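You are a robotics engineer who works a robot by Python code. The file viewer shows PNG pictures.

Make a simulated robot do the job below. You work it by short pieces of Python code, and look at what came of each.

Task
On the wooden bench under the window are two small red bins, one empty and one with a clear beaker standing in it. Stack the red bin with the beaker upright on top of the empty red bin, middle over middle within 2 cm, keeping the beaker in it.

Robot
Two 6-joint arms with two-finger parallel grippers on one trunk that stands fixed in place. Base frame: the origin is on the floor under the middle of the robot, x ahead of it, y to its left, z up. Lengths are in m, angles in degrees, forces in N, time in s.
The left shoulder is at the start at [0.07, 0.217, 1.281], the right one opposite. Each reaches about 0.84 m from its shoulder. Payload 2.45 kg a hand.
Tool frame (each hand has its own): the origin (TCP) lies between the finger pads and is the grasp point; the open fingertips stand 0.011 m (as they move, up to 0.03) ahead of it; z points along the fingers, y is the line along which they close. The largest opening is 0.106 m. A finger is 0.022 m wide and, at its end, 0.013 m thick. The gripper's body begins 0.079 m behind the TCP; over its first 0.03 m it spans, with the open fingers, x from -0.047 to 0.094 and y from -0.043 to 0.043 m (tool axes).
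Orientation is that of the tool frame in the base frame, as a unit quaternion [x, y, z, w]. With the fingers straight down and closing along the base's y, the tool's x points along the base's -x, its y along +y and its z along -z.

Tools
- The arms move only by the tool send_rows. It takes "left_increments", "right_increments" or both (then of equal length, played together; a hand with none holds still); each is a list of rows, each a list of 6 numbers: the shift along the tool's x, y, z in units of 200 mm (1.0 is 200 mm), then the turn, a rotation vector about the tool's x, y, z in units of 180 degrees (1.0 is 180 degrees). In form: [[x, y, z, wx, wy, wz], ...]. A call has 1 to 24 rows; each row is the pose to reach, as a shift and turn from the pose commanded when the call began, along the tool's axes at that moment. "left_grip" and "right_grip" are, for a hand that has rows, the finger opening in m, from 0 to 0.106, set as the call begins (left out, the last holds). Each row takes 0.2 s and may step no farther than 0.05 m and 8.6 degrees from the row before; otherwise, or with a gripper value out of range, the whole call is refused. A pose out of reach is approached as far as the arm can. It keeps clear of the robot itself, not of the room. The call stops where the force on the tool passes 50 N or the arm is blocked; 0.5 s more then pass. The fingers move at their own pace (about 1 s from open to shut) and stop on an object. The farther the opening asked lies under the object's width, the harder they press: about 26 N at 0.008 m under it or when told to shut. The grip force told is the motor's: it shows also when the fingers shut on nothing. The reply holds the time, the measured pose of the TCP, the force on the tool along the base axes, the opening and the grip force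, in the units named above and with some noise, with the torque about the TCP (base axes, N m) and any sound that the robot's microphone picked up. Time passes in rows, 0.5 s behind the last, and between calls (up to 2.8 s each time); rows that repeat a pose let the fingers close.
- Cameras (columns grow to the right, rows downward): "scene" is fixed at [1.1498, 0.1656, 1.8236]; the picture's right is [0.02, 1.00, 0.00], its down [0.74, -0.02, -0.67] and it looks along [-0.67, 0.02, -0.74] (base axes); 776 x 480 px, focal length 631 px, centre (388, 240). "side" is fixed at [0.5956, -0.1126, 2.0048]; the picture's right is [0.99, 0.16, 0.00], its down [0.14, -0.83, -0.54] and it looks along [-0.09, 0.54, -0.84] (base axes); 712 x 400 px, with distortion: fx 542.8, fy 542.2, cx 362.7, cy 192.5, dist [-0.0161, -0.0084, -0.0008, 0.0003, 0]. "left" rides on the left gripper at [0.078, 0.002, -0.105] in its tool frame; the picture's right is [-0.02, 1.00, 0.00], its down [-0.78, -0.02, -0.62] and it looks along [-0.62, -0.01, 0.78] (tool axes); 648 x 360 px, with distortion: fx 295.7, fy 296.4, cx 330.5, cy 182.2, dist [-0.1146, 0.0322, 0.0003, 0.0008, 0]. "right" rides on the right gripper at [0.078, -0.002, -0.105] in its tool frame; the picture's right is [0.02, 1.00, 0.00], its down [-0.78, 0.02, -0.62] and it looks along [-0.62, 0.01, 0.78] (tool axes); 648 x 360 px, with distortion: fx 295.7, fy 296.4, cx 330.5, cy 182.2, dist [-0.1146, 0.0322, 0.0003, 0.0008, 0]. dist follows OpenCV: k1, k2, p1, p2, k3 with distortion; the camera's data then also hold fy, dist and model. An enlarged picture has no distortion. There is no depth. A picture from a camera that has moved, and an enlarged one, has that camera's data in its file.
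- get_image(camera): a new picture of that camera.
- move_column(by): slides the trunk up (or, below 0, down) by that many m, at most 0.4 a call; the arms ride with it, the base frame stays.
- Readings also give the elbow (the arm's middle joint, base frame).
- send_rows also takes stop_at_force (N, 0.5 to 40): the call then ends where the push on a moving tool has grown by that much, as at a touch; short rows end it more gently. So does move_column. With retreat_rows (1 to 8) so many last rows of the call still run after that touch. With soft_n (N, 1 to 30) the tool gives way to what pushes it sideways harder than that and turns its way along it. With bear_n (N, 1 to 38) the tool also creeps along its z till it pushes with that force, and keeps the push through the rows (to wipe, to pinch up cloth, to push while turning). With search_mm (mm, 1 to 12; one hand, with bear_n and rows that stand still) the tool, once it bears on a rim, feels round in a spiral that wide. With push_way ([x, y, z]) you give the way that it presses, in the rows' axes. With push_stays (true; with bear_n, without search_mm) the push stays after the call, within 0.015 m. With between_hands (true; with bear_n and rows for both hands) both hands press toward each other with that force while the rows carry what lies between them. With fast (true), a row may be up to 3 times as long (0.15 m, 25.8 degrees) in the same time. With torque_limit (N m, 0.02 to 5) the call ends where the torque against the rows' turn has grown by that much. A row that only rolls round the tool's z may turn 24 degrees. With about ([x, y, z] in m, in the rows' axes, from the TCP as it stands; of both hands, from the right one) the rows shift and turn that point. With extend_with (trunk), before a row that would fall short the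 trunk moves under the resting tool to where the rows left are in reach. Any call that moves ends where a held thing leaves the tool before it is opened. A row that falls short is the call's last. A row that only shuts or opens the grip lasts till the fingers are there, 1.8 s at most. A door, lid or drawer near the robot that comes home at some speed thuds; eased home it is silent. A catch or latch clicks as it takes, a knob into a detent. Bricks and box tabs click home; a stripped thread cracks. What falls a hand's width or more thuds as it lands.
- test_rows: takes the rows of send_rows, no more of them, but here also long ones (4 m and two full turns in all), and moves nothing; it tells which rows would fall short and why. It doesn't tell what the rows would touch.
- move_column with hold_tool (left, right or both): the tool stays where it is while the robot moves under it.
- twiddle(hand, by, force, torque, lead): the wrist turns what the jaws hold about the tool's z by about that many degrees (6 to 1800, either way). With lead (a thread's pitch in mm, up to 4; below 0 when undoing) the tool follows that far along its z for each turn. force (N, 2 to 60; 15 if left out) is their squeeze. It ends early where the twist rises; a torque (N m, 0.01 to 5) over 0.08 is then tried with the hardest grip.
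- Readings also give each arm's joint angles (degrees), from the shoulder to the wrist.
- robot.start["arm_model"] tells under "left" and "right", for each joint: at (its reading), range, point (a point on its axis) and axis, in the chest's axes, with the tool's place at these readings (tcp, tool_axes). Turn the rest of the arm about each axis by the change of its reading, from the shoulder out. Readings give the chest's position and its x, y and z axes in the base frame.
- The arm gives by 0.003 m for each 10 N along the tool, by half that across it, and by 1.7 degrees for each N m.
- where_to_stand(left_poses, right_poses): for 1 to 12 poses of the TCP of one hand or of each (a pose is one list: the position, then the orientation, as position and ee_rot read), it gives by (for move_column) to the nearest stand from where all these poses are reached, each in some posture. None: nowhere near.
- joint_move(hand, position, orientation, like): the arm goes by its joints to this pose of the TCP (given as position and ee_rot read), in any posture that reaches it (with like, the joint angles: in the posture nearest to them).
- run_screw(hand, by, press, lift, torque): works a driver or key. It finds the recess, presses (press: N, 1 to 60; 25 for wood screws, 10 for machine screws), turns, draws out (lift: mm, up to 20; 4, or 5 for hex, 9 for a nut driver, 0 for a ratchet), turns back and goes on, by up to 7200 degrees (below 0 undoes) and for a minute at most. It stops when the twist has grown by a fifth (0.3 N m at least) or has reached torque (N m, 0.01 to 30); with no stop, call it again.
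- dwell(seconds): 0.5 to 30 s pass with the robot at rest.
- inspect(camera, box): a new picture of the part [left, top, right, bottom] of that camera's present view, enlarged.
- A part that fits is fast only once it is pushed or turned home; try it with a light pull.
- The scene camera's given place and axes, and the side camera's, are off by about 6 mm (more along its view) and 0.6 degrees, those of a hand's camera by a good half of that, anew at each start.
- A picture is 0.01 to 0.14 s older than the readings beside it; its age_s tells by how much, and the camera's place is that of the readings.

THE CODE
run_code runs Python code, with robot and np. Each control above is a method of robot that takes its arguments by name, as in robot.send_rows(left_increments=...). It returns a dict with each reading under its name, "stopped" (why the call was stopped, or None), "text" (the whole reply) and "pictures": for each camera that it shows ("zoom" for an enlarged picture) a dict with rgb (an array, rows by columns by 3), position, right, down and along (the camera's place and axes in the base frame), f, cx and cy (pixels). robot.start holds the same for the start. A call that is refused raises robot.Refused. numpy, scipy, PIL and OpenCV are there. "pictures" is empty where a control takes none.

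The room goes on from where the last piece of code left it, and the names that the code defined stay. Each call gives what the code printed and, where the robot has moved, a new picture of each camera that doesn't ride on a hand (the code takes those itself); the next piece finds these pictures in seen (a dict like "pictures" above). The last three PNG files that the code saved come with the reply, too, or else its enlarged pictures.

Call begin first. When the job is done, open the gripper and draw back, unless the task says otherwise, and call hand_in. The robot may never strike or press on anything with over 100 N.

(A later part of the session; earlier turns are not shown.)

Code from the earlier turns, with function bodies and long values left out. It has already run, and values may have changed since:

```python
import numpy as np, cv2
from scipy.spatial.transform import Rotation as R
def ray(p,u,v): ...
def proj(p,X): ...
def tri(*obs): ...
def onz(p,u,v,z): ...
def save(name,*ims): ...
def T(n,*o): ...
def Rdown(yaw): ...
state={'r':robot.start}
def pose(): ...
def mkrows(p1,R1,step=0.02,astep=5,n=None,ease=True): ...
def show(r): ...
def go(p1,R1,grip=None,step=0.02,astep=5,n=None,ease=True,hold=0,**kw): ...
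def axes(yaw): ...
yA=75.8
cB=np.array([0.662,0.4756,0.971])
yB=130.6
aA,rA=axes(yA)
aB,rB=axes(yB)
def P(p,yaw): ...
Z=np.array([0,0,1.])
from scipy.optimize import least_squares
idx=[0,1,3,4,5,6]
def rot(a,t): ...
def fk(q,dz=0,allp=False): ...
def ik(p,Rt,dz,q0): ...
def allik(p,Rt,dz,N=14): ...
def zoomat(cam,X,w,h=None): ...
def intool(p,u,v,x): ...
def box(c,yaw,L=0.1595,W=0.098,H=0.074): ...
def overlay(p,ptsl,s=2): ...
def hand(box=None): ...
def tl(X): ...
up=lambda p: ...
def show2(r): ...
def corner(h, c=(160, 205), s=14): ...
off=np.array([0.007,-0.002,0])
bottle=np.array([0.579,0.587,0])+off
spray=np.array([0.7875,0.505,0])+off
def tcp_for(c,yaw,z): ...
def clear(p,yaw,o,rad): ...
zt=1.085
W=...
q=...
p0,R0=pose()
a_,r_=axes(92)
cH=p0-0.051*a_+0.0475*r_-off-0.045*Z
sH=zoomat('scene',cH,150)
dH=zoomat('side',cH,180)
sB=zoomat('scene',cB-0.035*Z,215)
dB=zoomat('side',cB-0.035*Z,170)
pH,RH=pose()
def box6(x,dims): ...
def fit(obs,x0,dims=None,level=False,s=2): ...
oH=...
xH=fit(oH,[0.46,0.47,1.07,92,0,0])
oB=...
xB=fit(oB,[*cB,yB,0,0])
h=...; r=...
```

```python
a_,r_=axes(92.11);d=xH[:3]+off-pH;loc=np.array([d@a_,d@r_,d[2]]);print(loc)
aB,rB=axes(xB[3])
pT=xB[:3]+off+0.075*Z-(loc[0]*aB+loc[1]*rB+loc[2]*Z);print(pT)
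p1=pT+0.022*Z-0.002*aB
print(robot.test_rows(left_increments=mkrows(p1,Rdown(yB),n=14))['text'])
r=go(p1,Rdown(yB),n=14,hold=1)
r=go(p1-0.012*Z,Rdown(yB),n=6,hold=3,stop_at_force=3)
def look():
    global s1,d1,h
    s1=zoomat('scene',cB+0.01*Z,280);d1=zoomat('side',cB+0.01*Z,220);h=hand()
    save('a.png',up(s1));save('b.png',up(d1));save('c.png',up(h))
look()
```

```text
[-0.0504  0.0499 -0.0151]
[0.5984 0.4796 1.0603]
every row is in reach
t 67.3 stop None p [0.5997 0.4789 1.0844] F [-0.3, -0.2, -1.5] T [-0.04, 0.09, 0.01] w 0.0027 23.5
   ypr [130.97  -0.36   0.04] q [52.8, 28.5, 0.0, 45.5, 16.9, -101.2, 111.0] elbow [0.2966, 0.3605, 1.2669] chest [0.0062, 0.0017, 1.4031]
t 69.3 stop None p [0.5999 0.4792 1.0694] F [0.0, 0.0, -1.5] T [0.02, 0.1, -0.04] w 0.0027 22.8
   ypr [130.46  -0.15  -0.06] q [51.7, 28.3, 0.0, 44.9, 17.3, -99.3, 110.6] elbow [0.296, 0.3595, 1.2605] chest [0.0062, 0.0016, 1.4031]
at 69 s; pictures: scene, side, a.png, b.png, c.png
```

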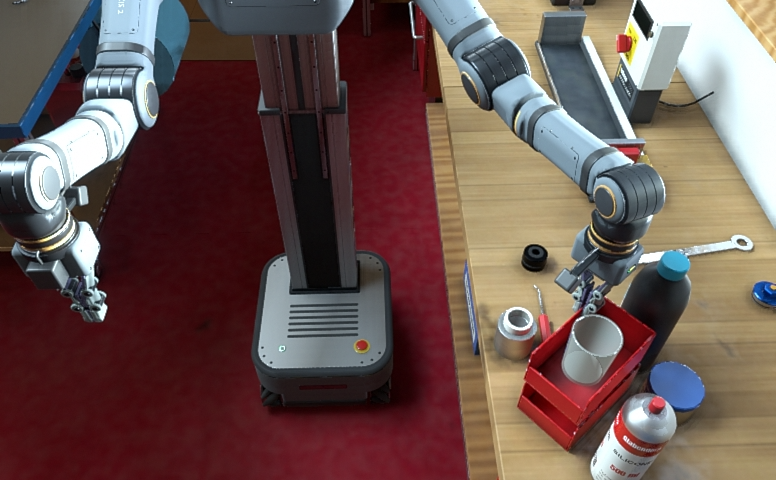

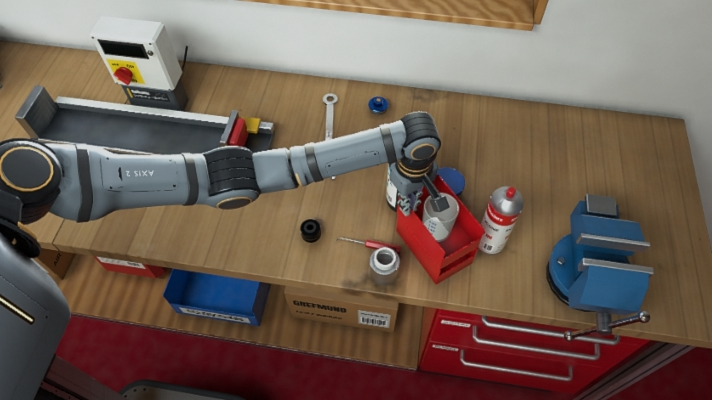

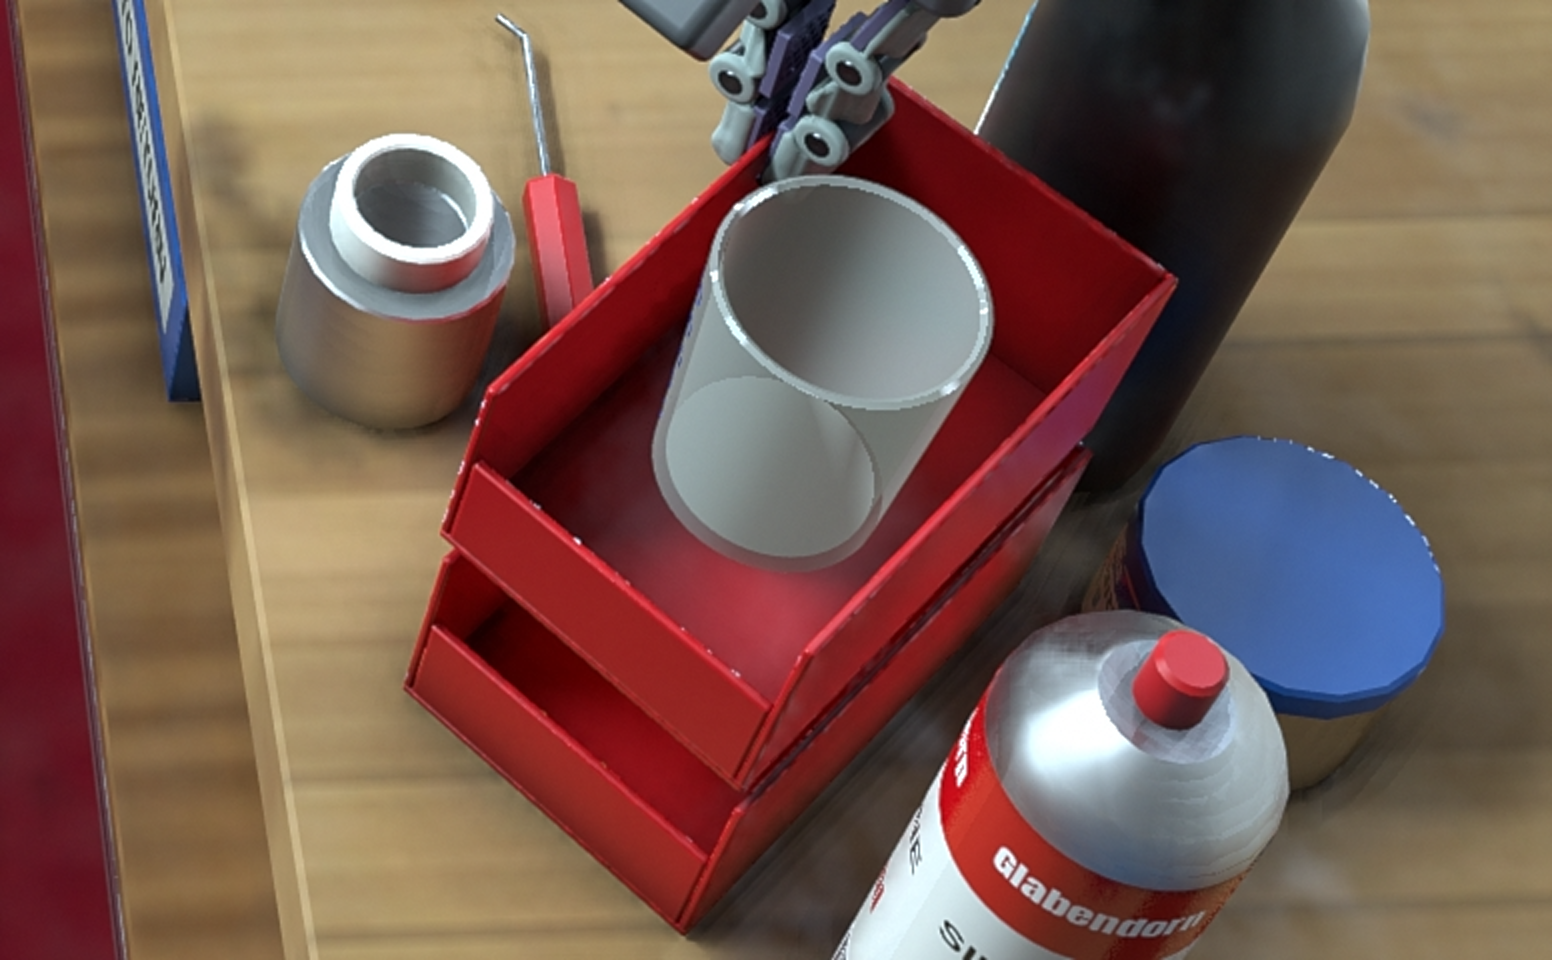

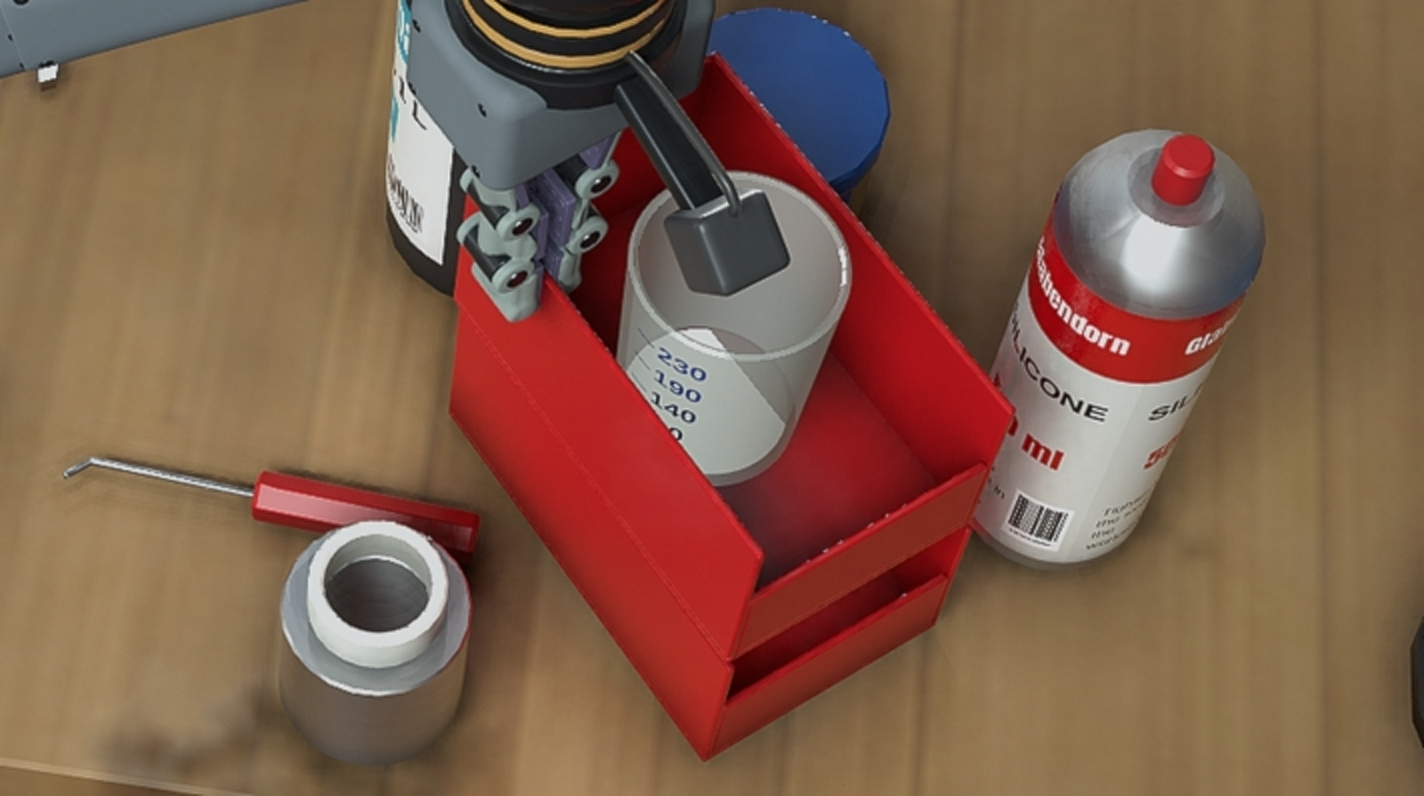

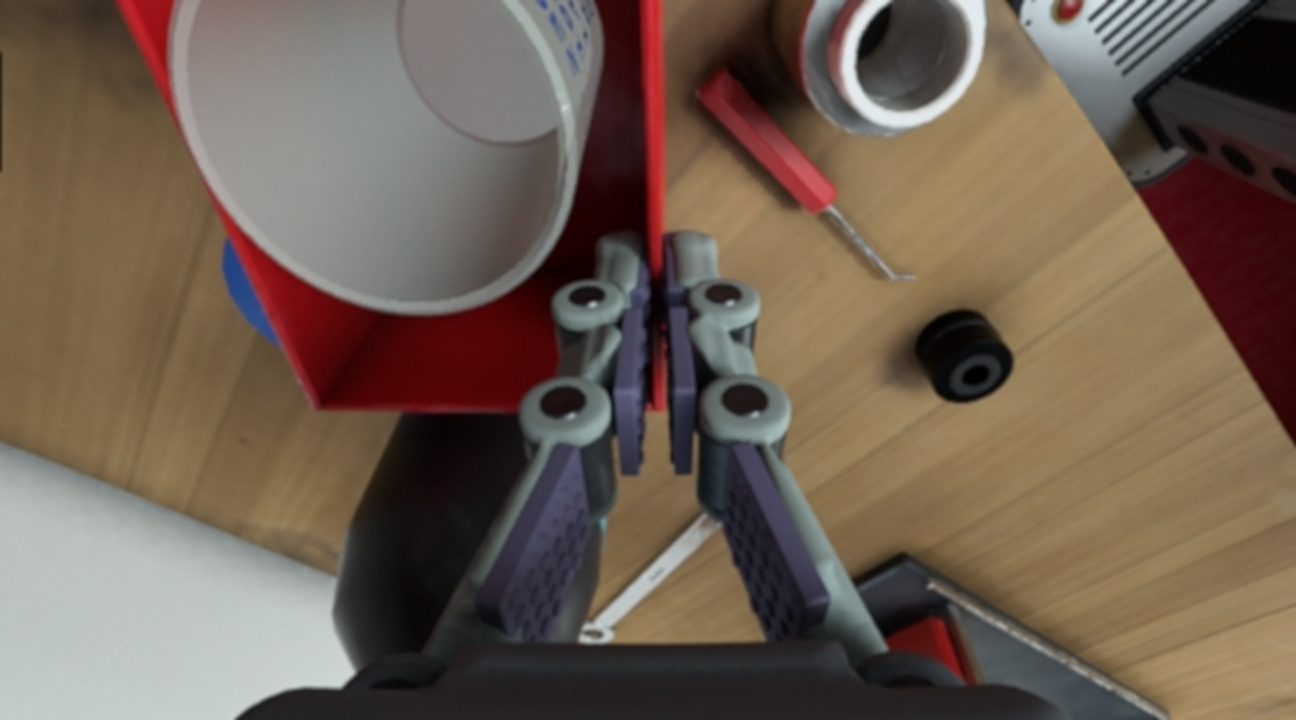

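```python
dims=(0.16,0.0996,0.075)
oH=[(s1,0,488,388),(s1,2,1178,281),(s1,3,808,655),(s1,4,441,534),(s1,7,742,792),(d1,2,717,53),(d1,3,1015,412),(d1,0,760,556),(d1,4,729,660),(d1,7,969,522),(d1,5,453,297)]
xH2=fit(oH,[0.66,0.47,1.05,130,0,0],dims)
oB2=oB+[(s1,4,403,688),(s1,7,684,936),(s1,2,1092,454),(d1,4,704,762),(d1,7,934,625),(d1,5,449,413)]
xB2=fit(oB2,[*cB,yB,0,0],dims)
def rel(xH,xB):
    Rb=R.from_euler('ZYX',xB[3:6],degrees=True)
    d=Rb.inv().apply(box6(xH,dims)[4:]-box6(xB,dims)[:4])*1000
    print('floor corner - rim corner (mm; back, left, up) FL BL BR FR\n',d.round(1),'\nmean',d.mean(0).round(1),(Rb.inv()*R.from_euler('ZYX',xH[3:6],degrees=True)).as_euler('ZYX',degrees=True))
    return d
d=rel(xH2,xB2)
```

```text
[  0.6608   0.4741   1.0543 130.6564  -0.2449   0.6904] rms px 0.8
[  0.662    0.4759   0.97   130.5778  -0.0876  -0.285 ] rms px 0.7
floor corner - rim corner (mm; back, left, up) FL BL BR FR
 [[-0.3  2.9 10. ]
 [-0.3  3.1 10.4]
 [-0.2  3.1  8.7]
 [-0.2  2.9  8.3]] 
mean [-0.3  3.   9.3] [ 0.0777 -0.1577  0.9755]
at 69 s; pictures: none, as the robot has not moved
```

```python
def correct(xH,xB,back=0.0015,left=0.0,upz=0.003,dyaw=2.0):
    p0,R0=pose()
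    Rh=R.from_euler('ZYX',xH[3:6],degrees=True);Rb=R.from_euler('ZYX',xB[3:6],degrees=True)
    ch=box6(xH,dims)[4:].mean(0)+off;cb=xB[:3]+off+Rb.apply([back,left,upz])
    dR=Rb*R.from_euler('z',dyaw,degrees=True)*Rh.inv()
    return cb+dR.apply(p0-ch),dR*R0
p2,R2=correct(xH2,xB2);print(p2,(R2*R.from_quat([0,1,0,0]).inv()).as_euler('ZYX',degrees=True))
r=go(p2,R2,n=7,hold=3,stop_at_force=3);print(r.get('left_mean force'))
look()
```

```text
[0.5995 0.4794 1.0621] [132.3777   0.0119  -1.0349]
t 71.5 stop None p [0.5992 0.4772 1.0636] F [-0.8, 0.1, -1.0] T [-0.01, 0.1, 0.0] w 0.0027 23.0
   ypr [132.71   0.4   -0.8 ] q [50.0, 28.5, 0.0, 46.4, 18.2, -98.3, 113.1] elbow [0.2887, 0.3566, 1.2546] chest [0.0062, 0.0016, 1.4031]
[-0.38, -0.13, -1.55]
at 72 s; pictures: scene, side, a.png, b.png, c.png
```

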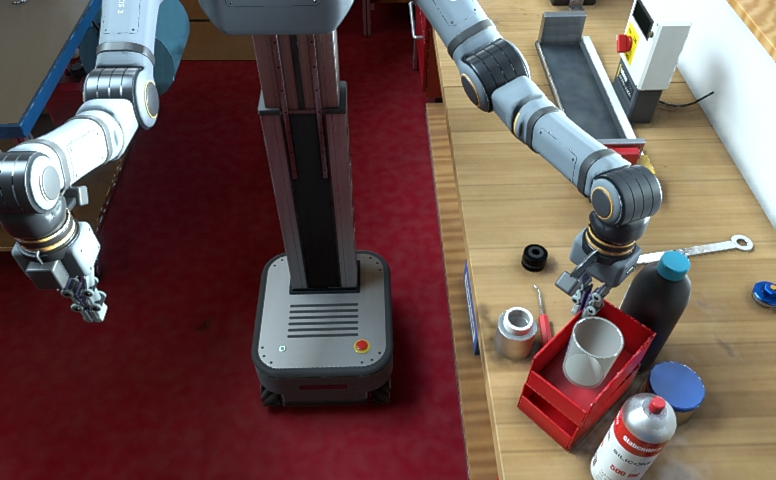

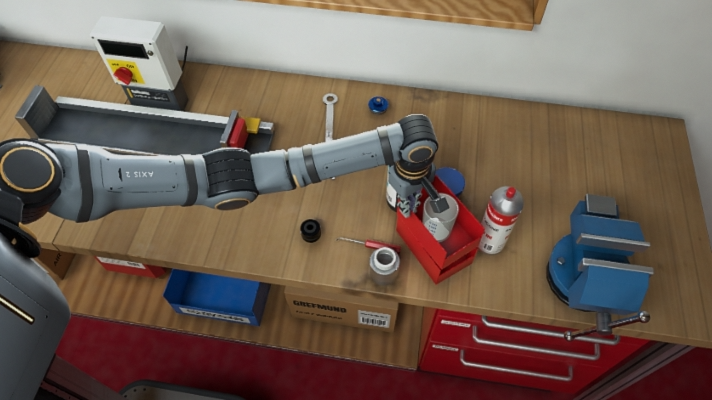

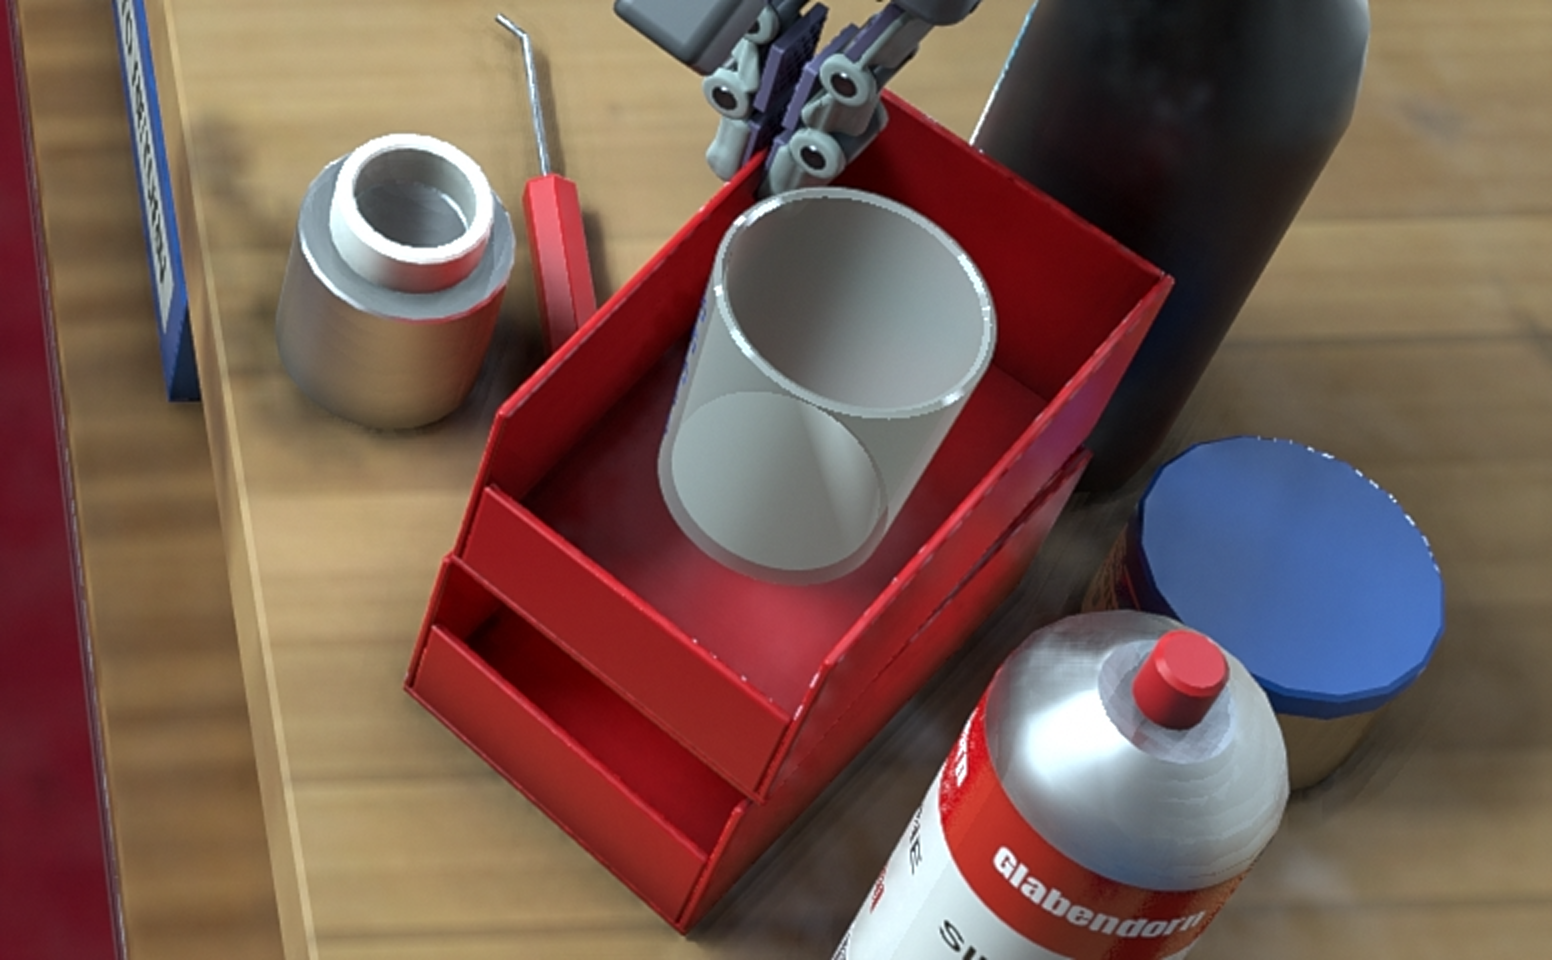

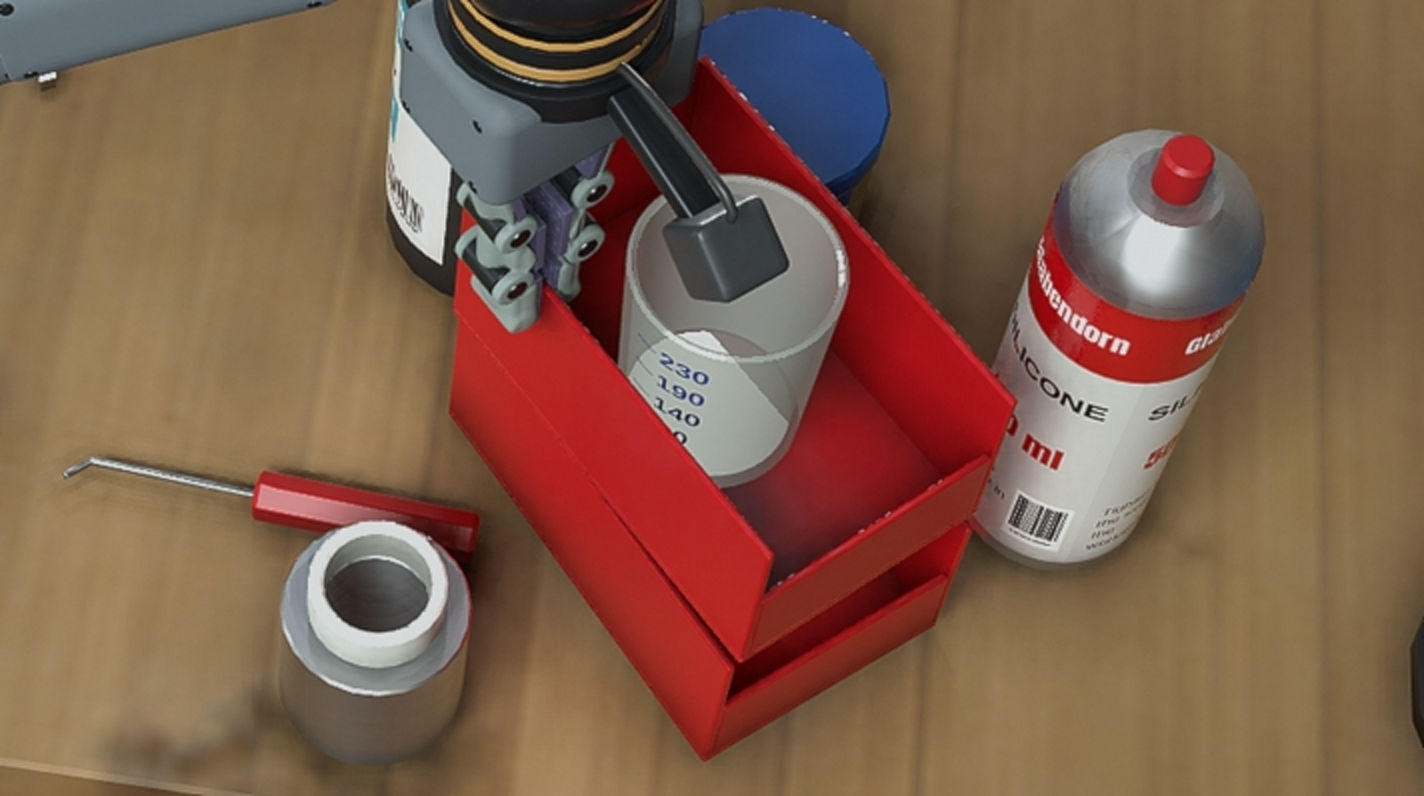

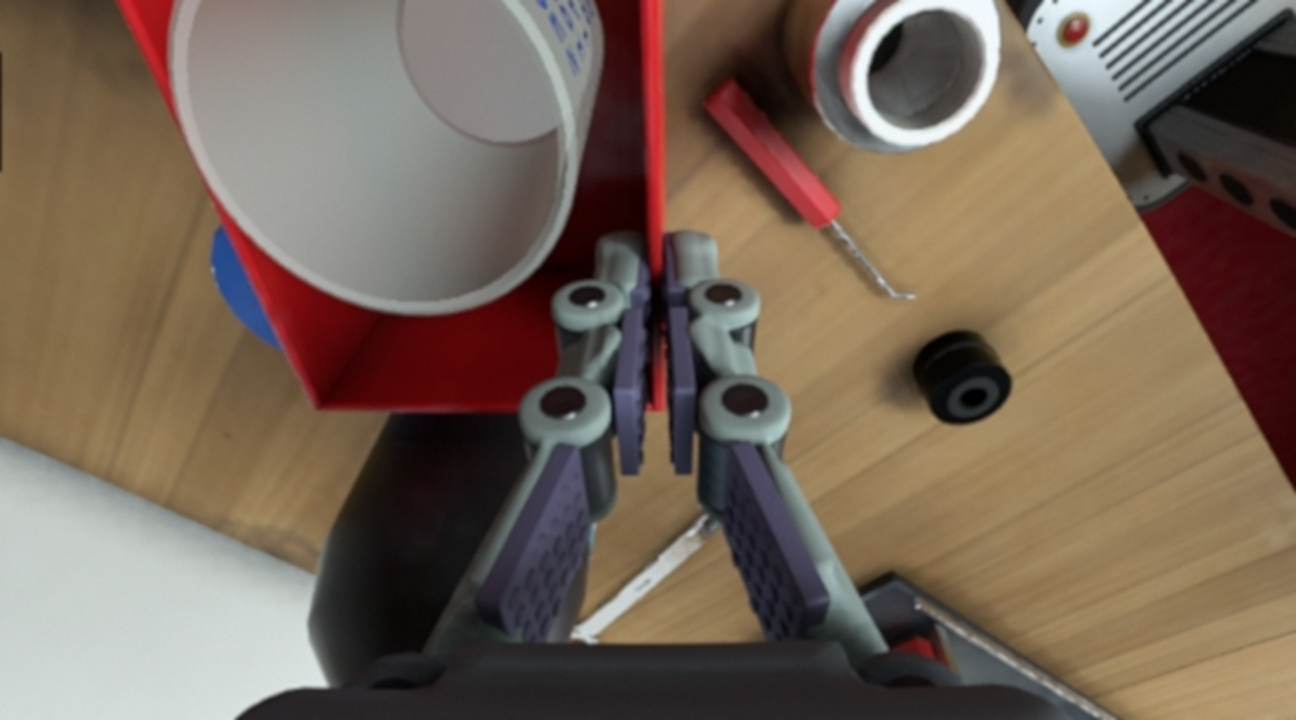

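```python
oH=[(s1,0,496,412),(s1,2,1175,283),(s1,3,828,668),(s1,4,451,555),(s1,7,762,805),(d1,2,706,56),(d1,3,1018,402),(d1,0,770,558),(d1,4,740,661),(d1,7,973,513),(d1,5,453,308)]
xH3=fit(oH,[0.66,0.47,1.05,130,0,0],dims)
d=rel(xH3,xB2)
```

```text
[  0.6611   0.4763   1.0494 132.7135  -0.021    0.2572] rms px 0.82
floor corner - rim corner (mm; back, left, up) FL BL BR FR
 [[-0.9 -2.2  4.9]
 [-1.   3.7  4.8]
 [ 2.7  3.8  3.8]
 [ 2.8 -2.1  4. ]] 
mean [0.9 0.8 4.4] [2.1359 0.0559 0.5453]
at 72 s; pictures: none, as the robot has not moved
```

```python
rows=[[-0.0005/0.2,-0.0008/0.2,z/0.2,0,0,0] for z in np.arange(1,15)*0.0006]
r=robot.send_rows(left_increments=rows,stop_at_force=2.5);state['r']=r;show2(r)
r=robot.dwell(seconds=1.5);state['r']=r;show2(r)
look()
```

```text
t 73.3 stop stopped in row 6 (left hand): the force on the tool changed by as much as was asked; the commanded pose now lies on the row's line, as far along as the tool got p [0.5997 0.4774 1.0603] F [0.0, -0.1, -0.6] T [0.0, 0.09, 0.01] w 0.0027 23.2
   ypr [132.71   0.4   -0.8 ] q [49.8, 28.4, 0.0, 46.3, 18.2, -98.0, 113.2] elbow [0.2889, 0.3595, 1.253] chest [0.0063, 0.0017, 1.4031]
   mean None
t 74.8 stop None p [0.5995 0.4777 1.0605] F [0.4, 0.0, -1.2] T [0.03, 0.09, 0.02] w 0.0027 23.1
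   ypr [132.71   0.4   -0.8 ] q [49.8, 28.4, 0.0, 46.3, 18.2, -98.0, 113.2] elbow [0.2889, 0.3595, 1.253] chest [0.0062, 0.0016, 1.4031]
   mean [0.11, 0.14, -1.72]
at 75 s; pictures: scene, side, a.png, b.png, c.png
```

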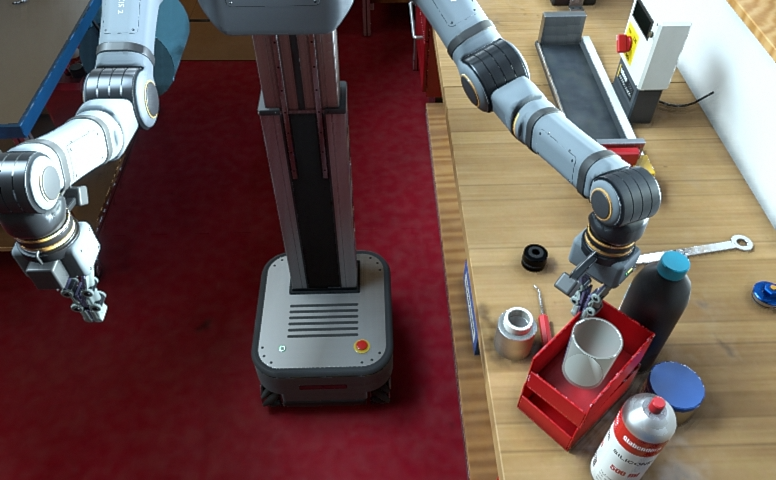

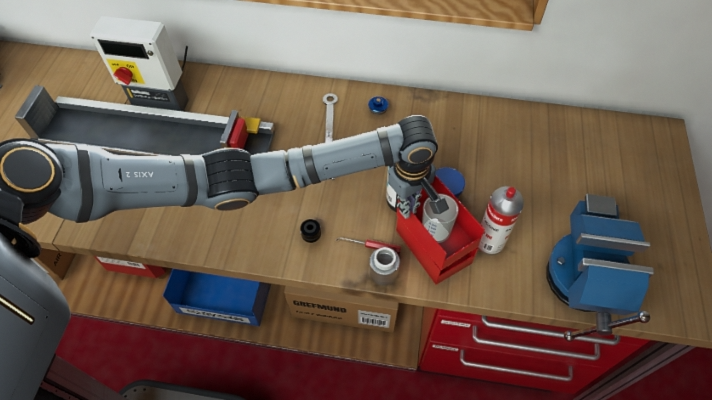

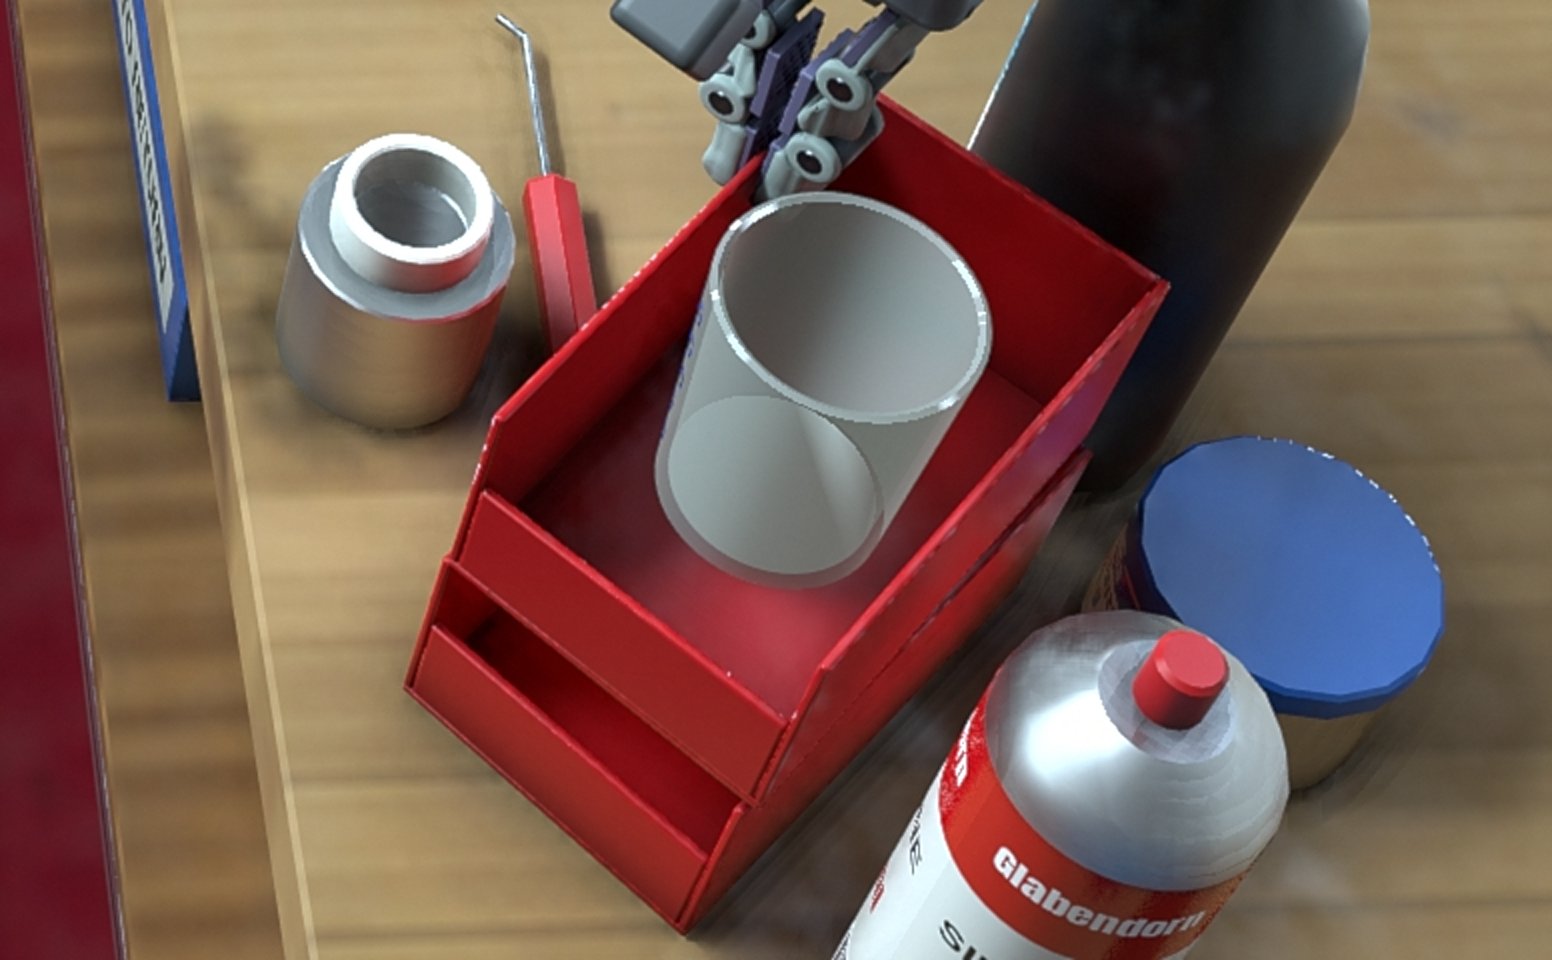

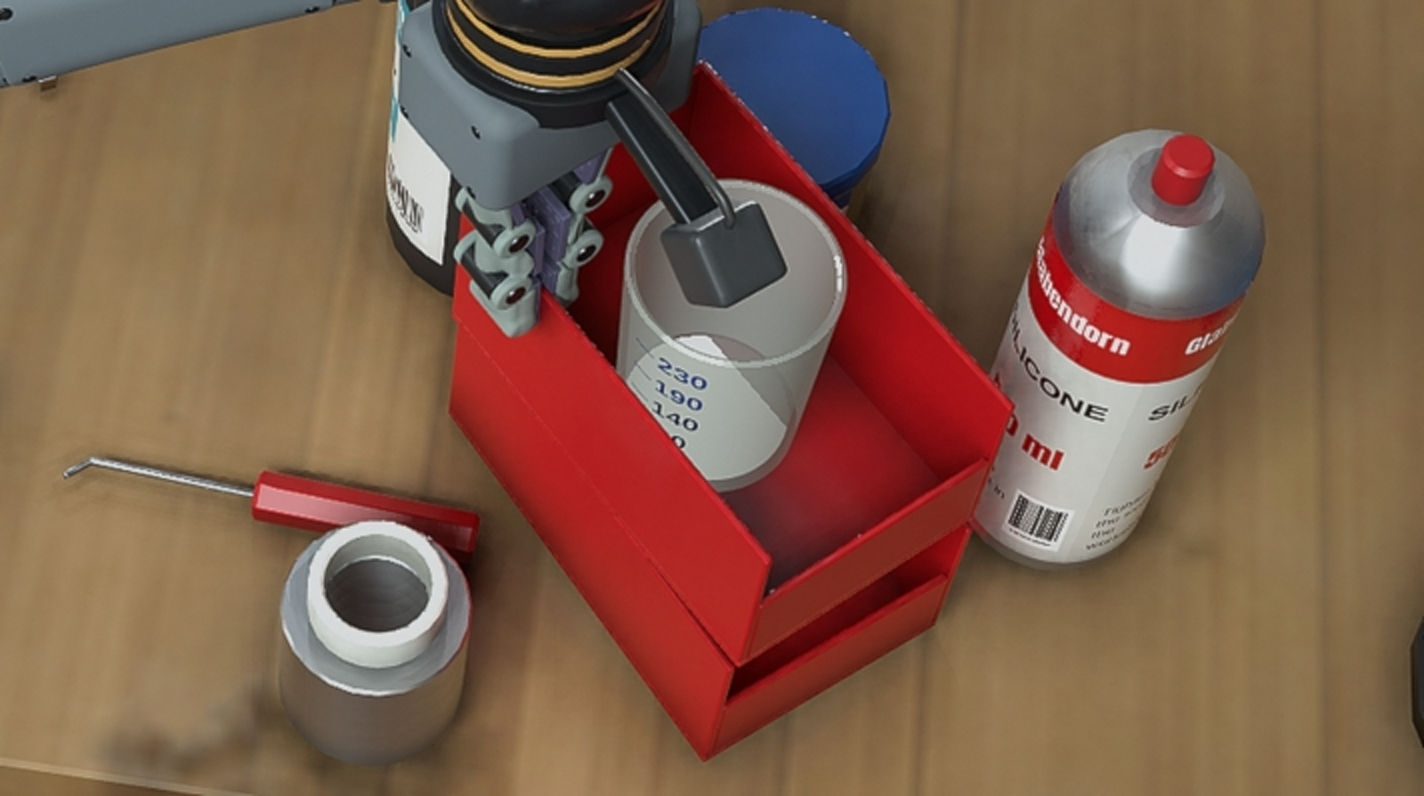

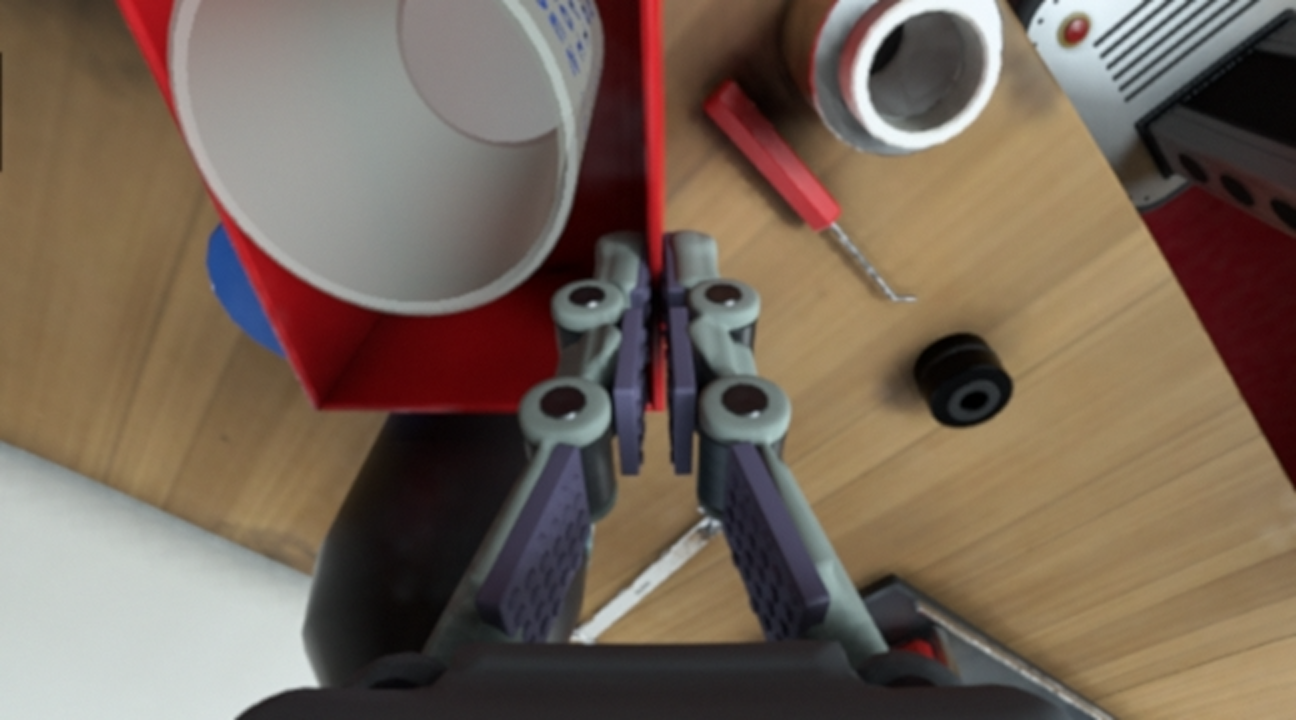

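```python
oH=[(s1,0,493,417),(s1,2,1171,287),(s1,3,825,673),(s1,4,449,559),(s1,7,758,808),(d1,2,704,61),(d1,3,1015,408),(d1,0,767,563),(d1,4,738,666),(d1,7,970,518),(d1,5,451,313)]
xH4=fit(oH,[0.66,0.47,1.05,130,0,0],dims)
d=rel(xH4,xB2)
lat=float(np.clip(d[:,1].mean()/1000,-0.0015,0.0015))
for i in range(6):
    r=robot.send_rows(left_increments=[[0,(-lat if i==0 else 0)/0.2,(0.0 if i==0 else 0.0007)/0.2,0,0,0]]*2);state['r']=r
    r=robot.dwell(seconds=0.8);state['r']=r
    print(r['left_position'],r['left_mean force'],r['left_ft_torque'],r['left_gripper_width'])
    if r['left_mean force'][2]>-0.2:break
look()
```

```text
[  0.6607   0.4761   1.0465 132.7483  -0.1132   0.3198] rms px 0.75
floor corner - rim corner (mm; back, left, up) FL BL BR FR
 [[-0.8 -1.8  2. ]
 [-0.9  4.3  2.1]
 [ 2.9  4.4  1. ]
 [ 3.  -1.7  0.9]] 
mean [1.1 1.3 1.5] [ 2.1703 -0.0365  0.6079]
[0.6001, 0.4779, 1.0602] [-0.16, -0.11, -0.58] [0.04, 0.12, -0.01] 0.0027
[0.6002, 0.4782, 1.0595] [-0.25, -0.04, 0.11] [0.03, 0.13, -0.02] 0.0027
at 77 s; pictures: scene, side, a.png, b.png, c.png
```

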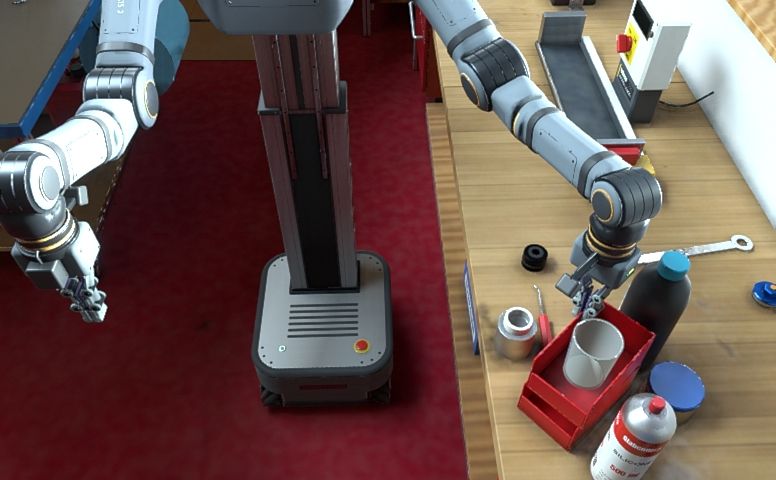

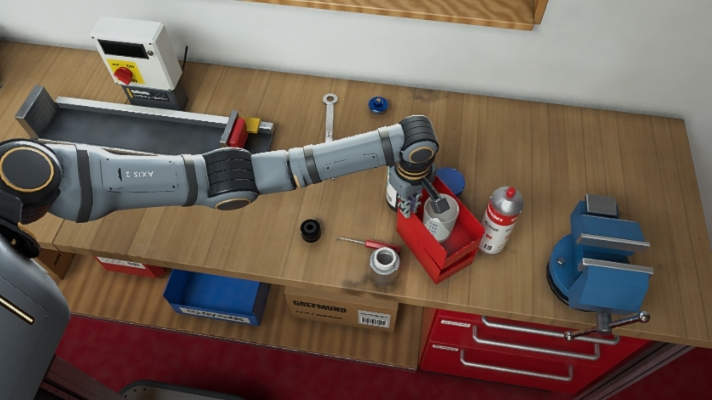

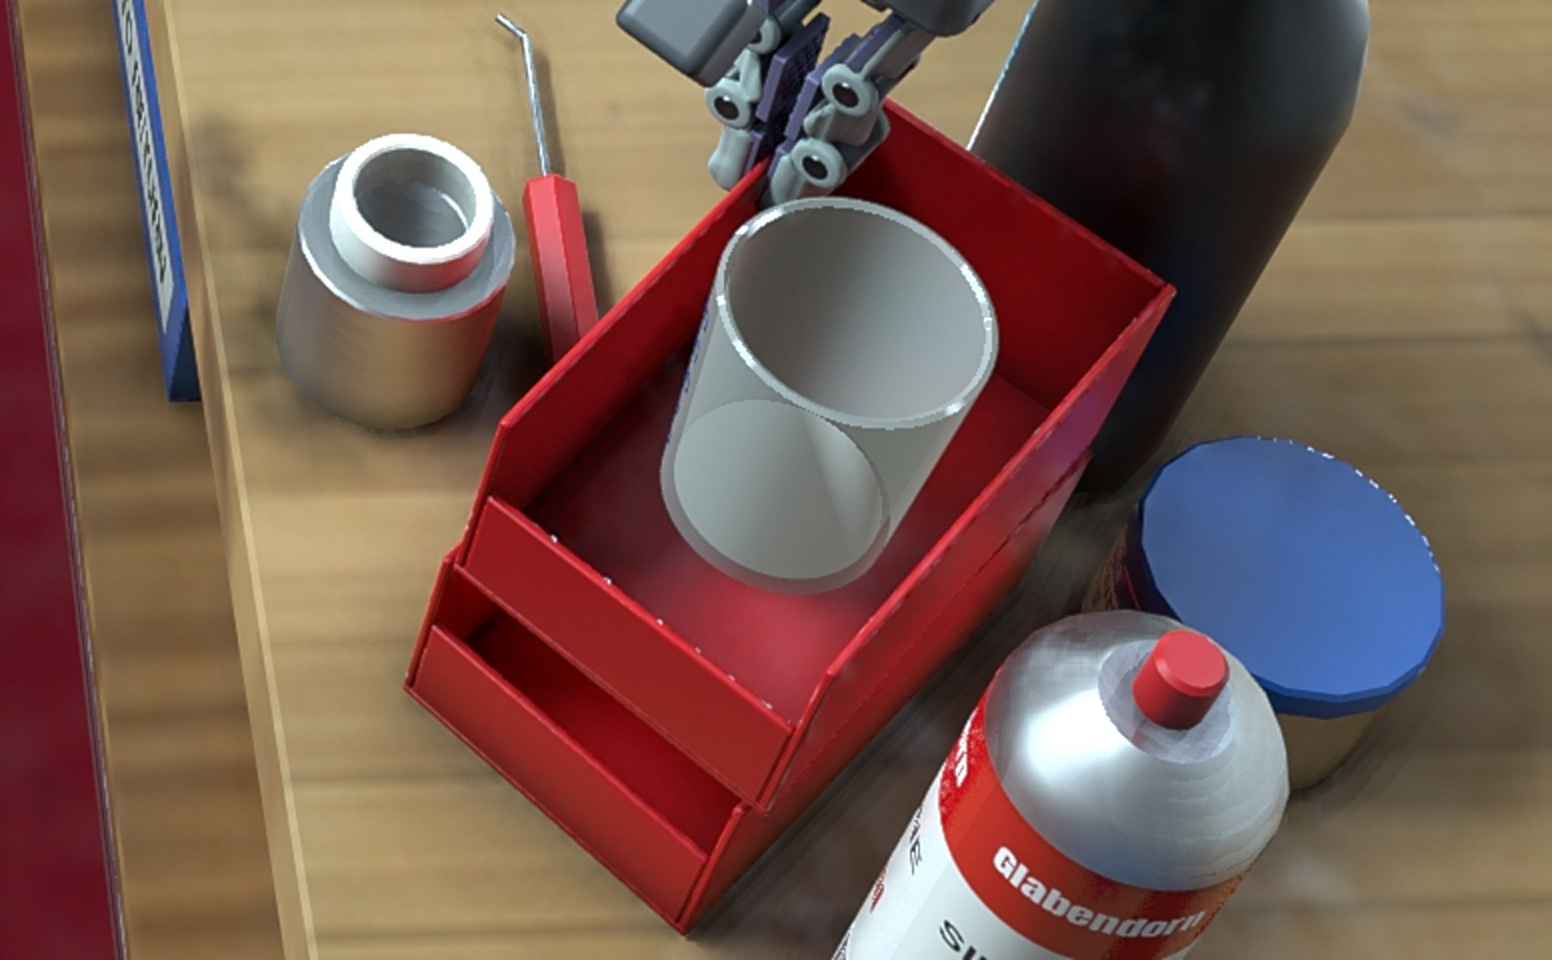

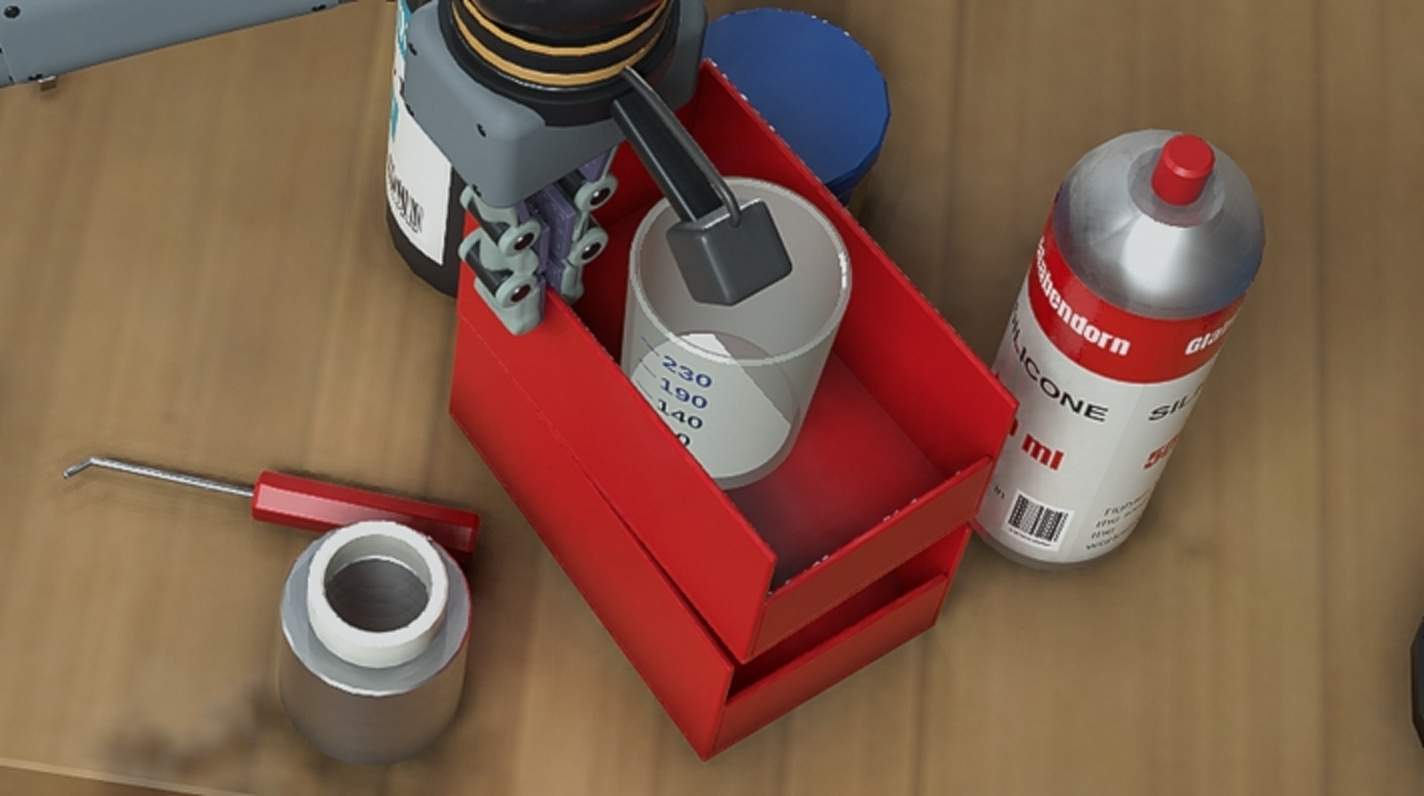

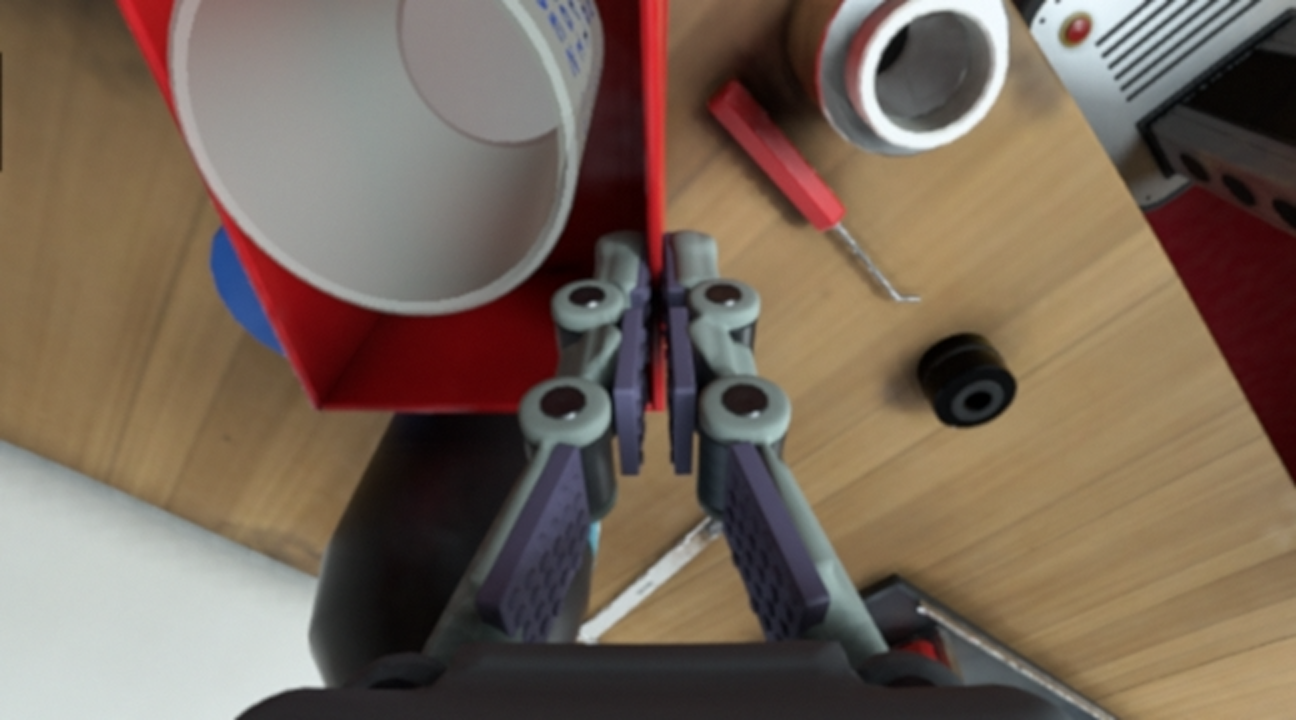

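```python
oH=[(s1,0,499,422),(s1,2,1177,292),(s1,3,831,678),(s1,4,454,563),(s1,7,765,813),(d1,2,709,58),(d1,3,1020,405),(d1,0,773,560),(d1,4,743,663),(d1,7,975,516),(d1,5,456,311)]
xH5=fit(oH,[0.66,0.47,1.05,130,0,0],dims)
d=rel(xH5,xB2)
b=box6(xB2,dims)
zz=[zoomat('scene',b[0],70),zoomat('scene',b[3],70),zoomat('scene',b[2],70)]
z2_=[zoomat('side',b[0],70),zoomat('side',b[3],70),zoomat('side',b[1],70)]
save('a.png',*[z['rgb'] for z in zz]);save('b.png',*[z['rgb'] for z in z2_])
```

```text
[  0.6623   0.4772   1.0467 132.7548  -0.0835   0.3481] rms px 0.83
floor corner - rim corner (mm; back, left, up) FL BL BR FR
 [[-0.9 -3.7  2.2]
 [-1.   2.4  2.2]
 [ 2.7  2.5  1.1]
 [ 2.9 -3.6  1.1]] 
mean [ 0.9 -0.6  1.7] [ 2.177  -0.0068  0.6362]
at 77 s; pictures: a.png, b.png
```

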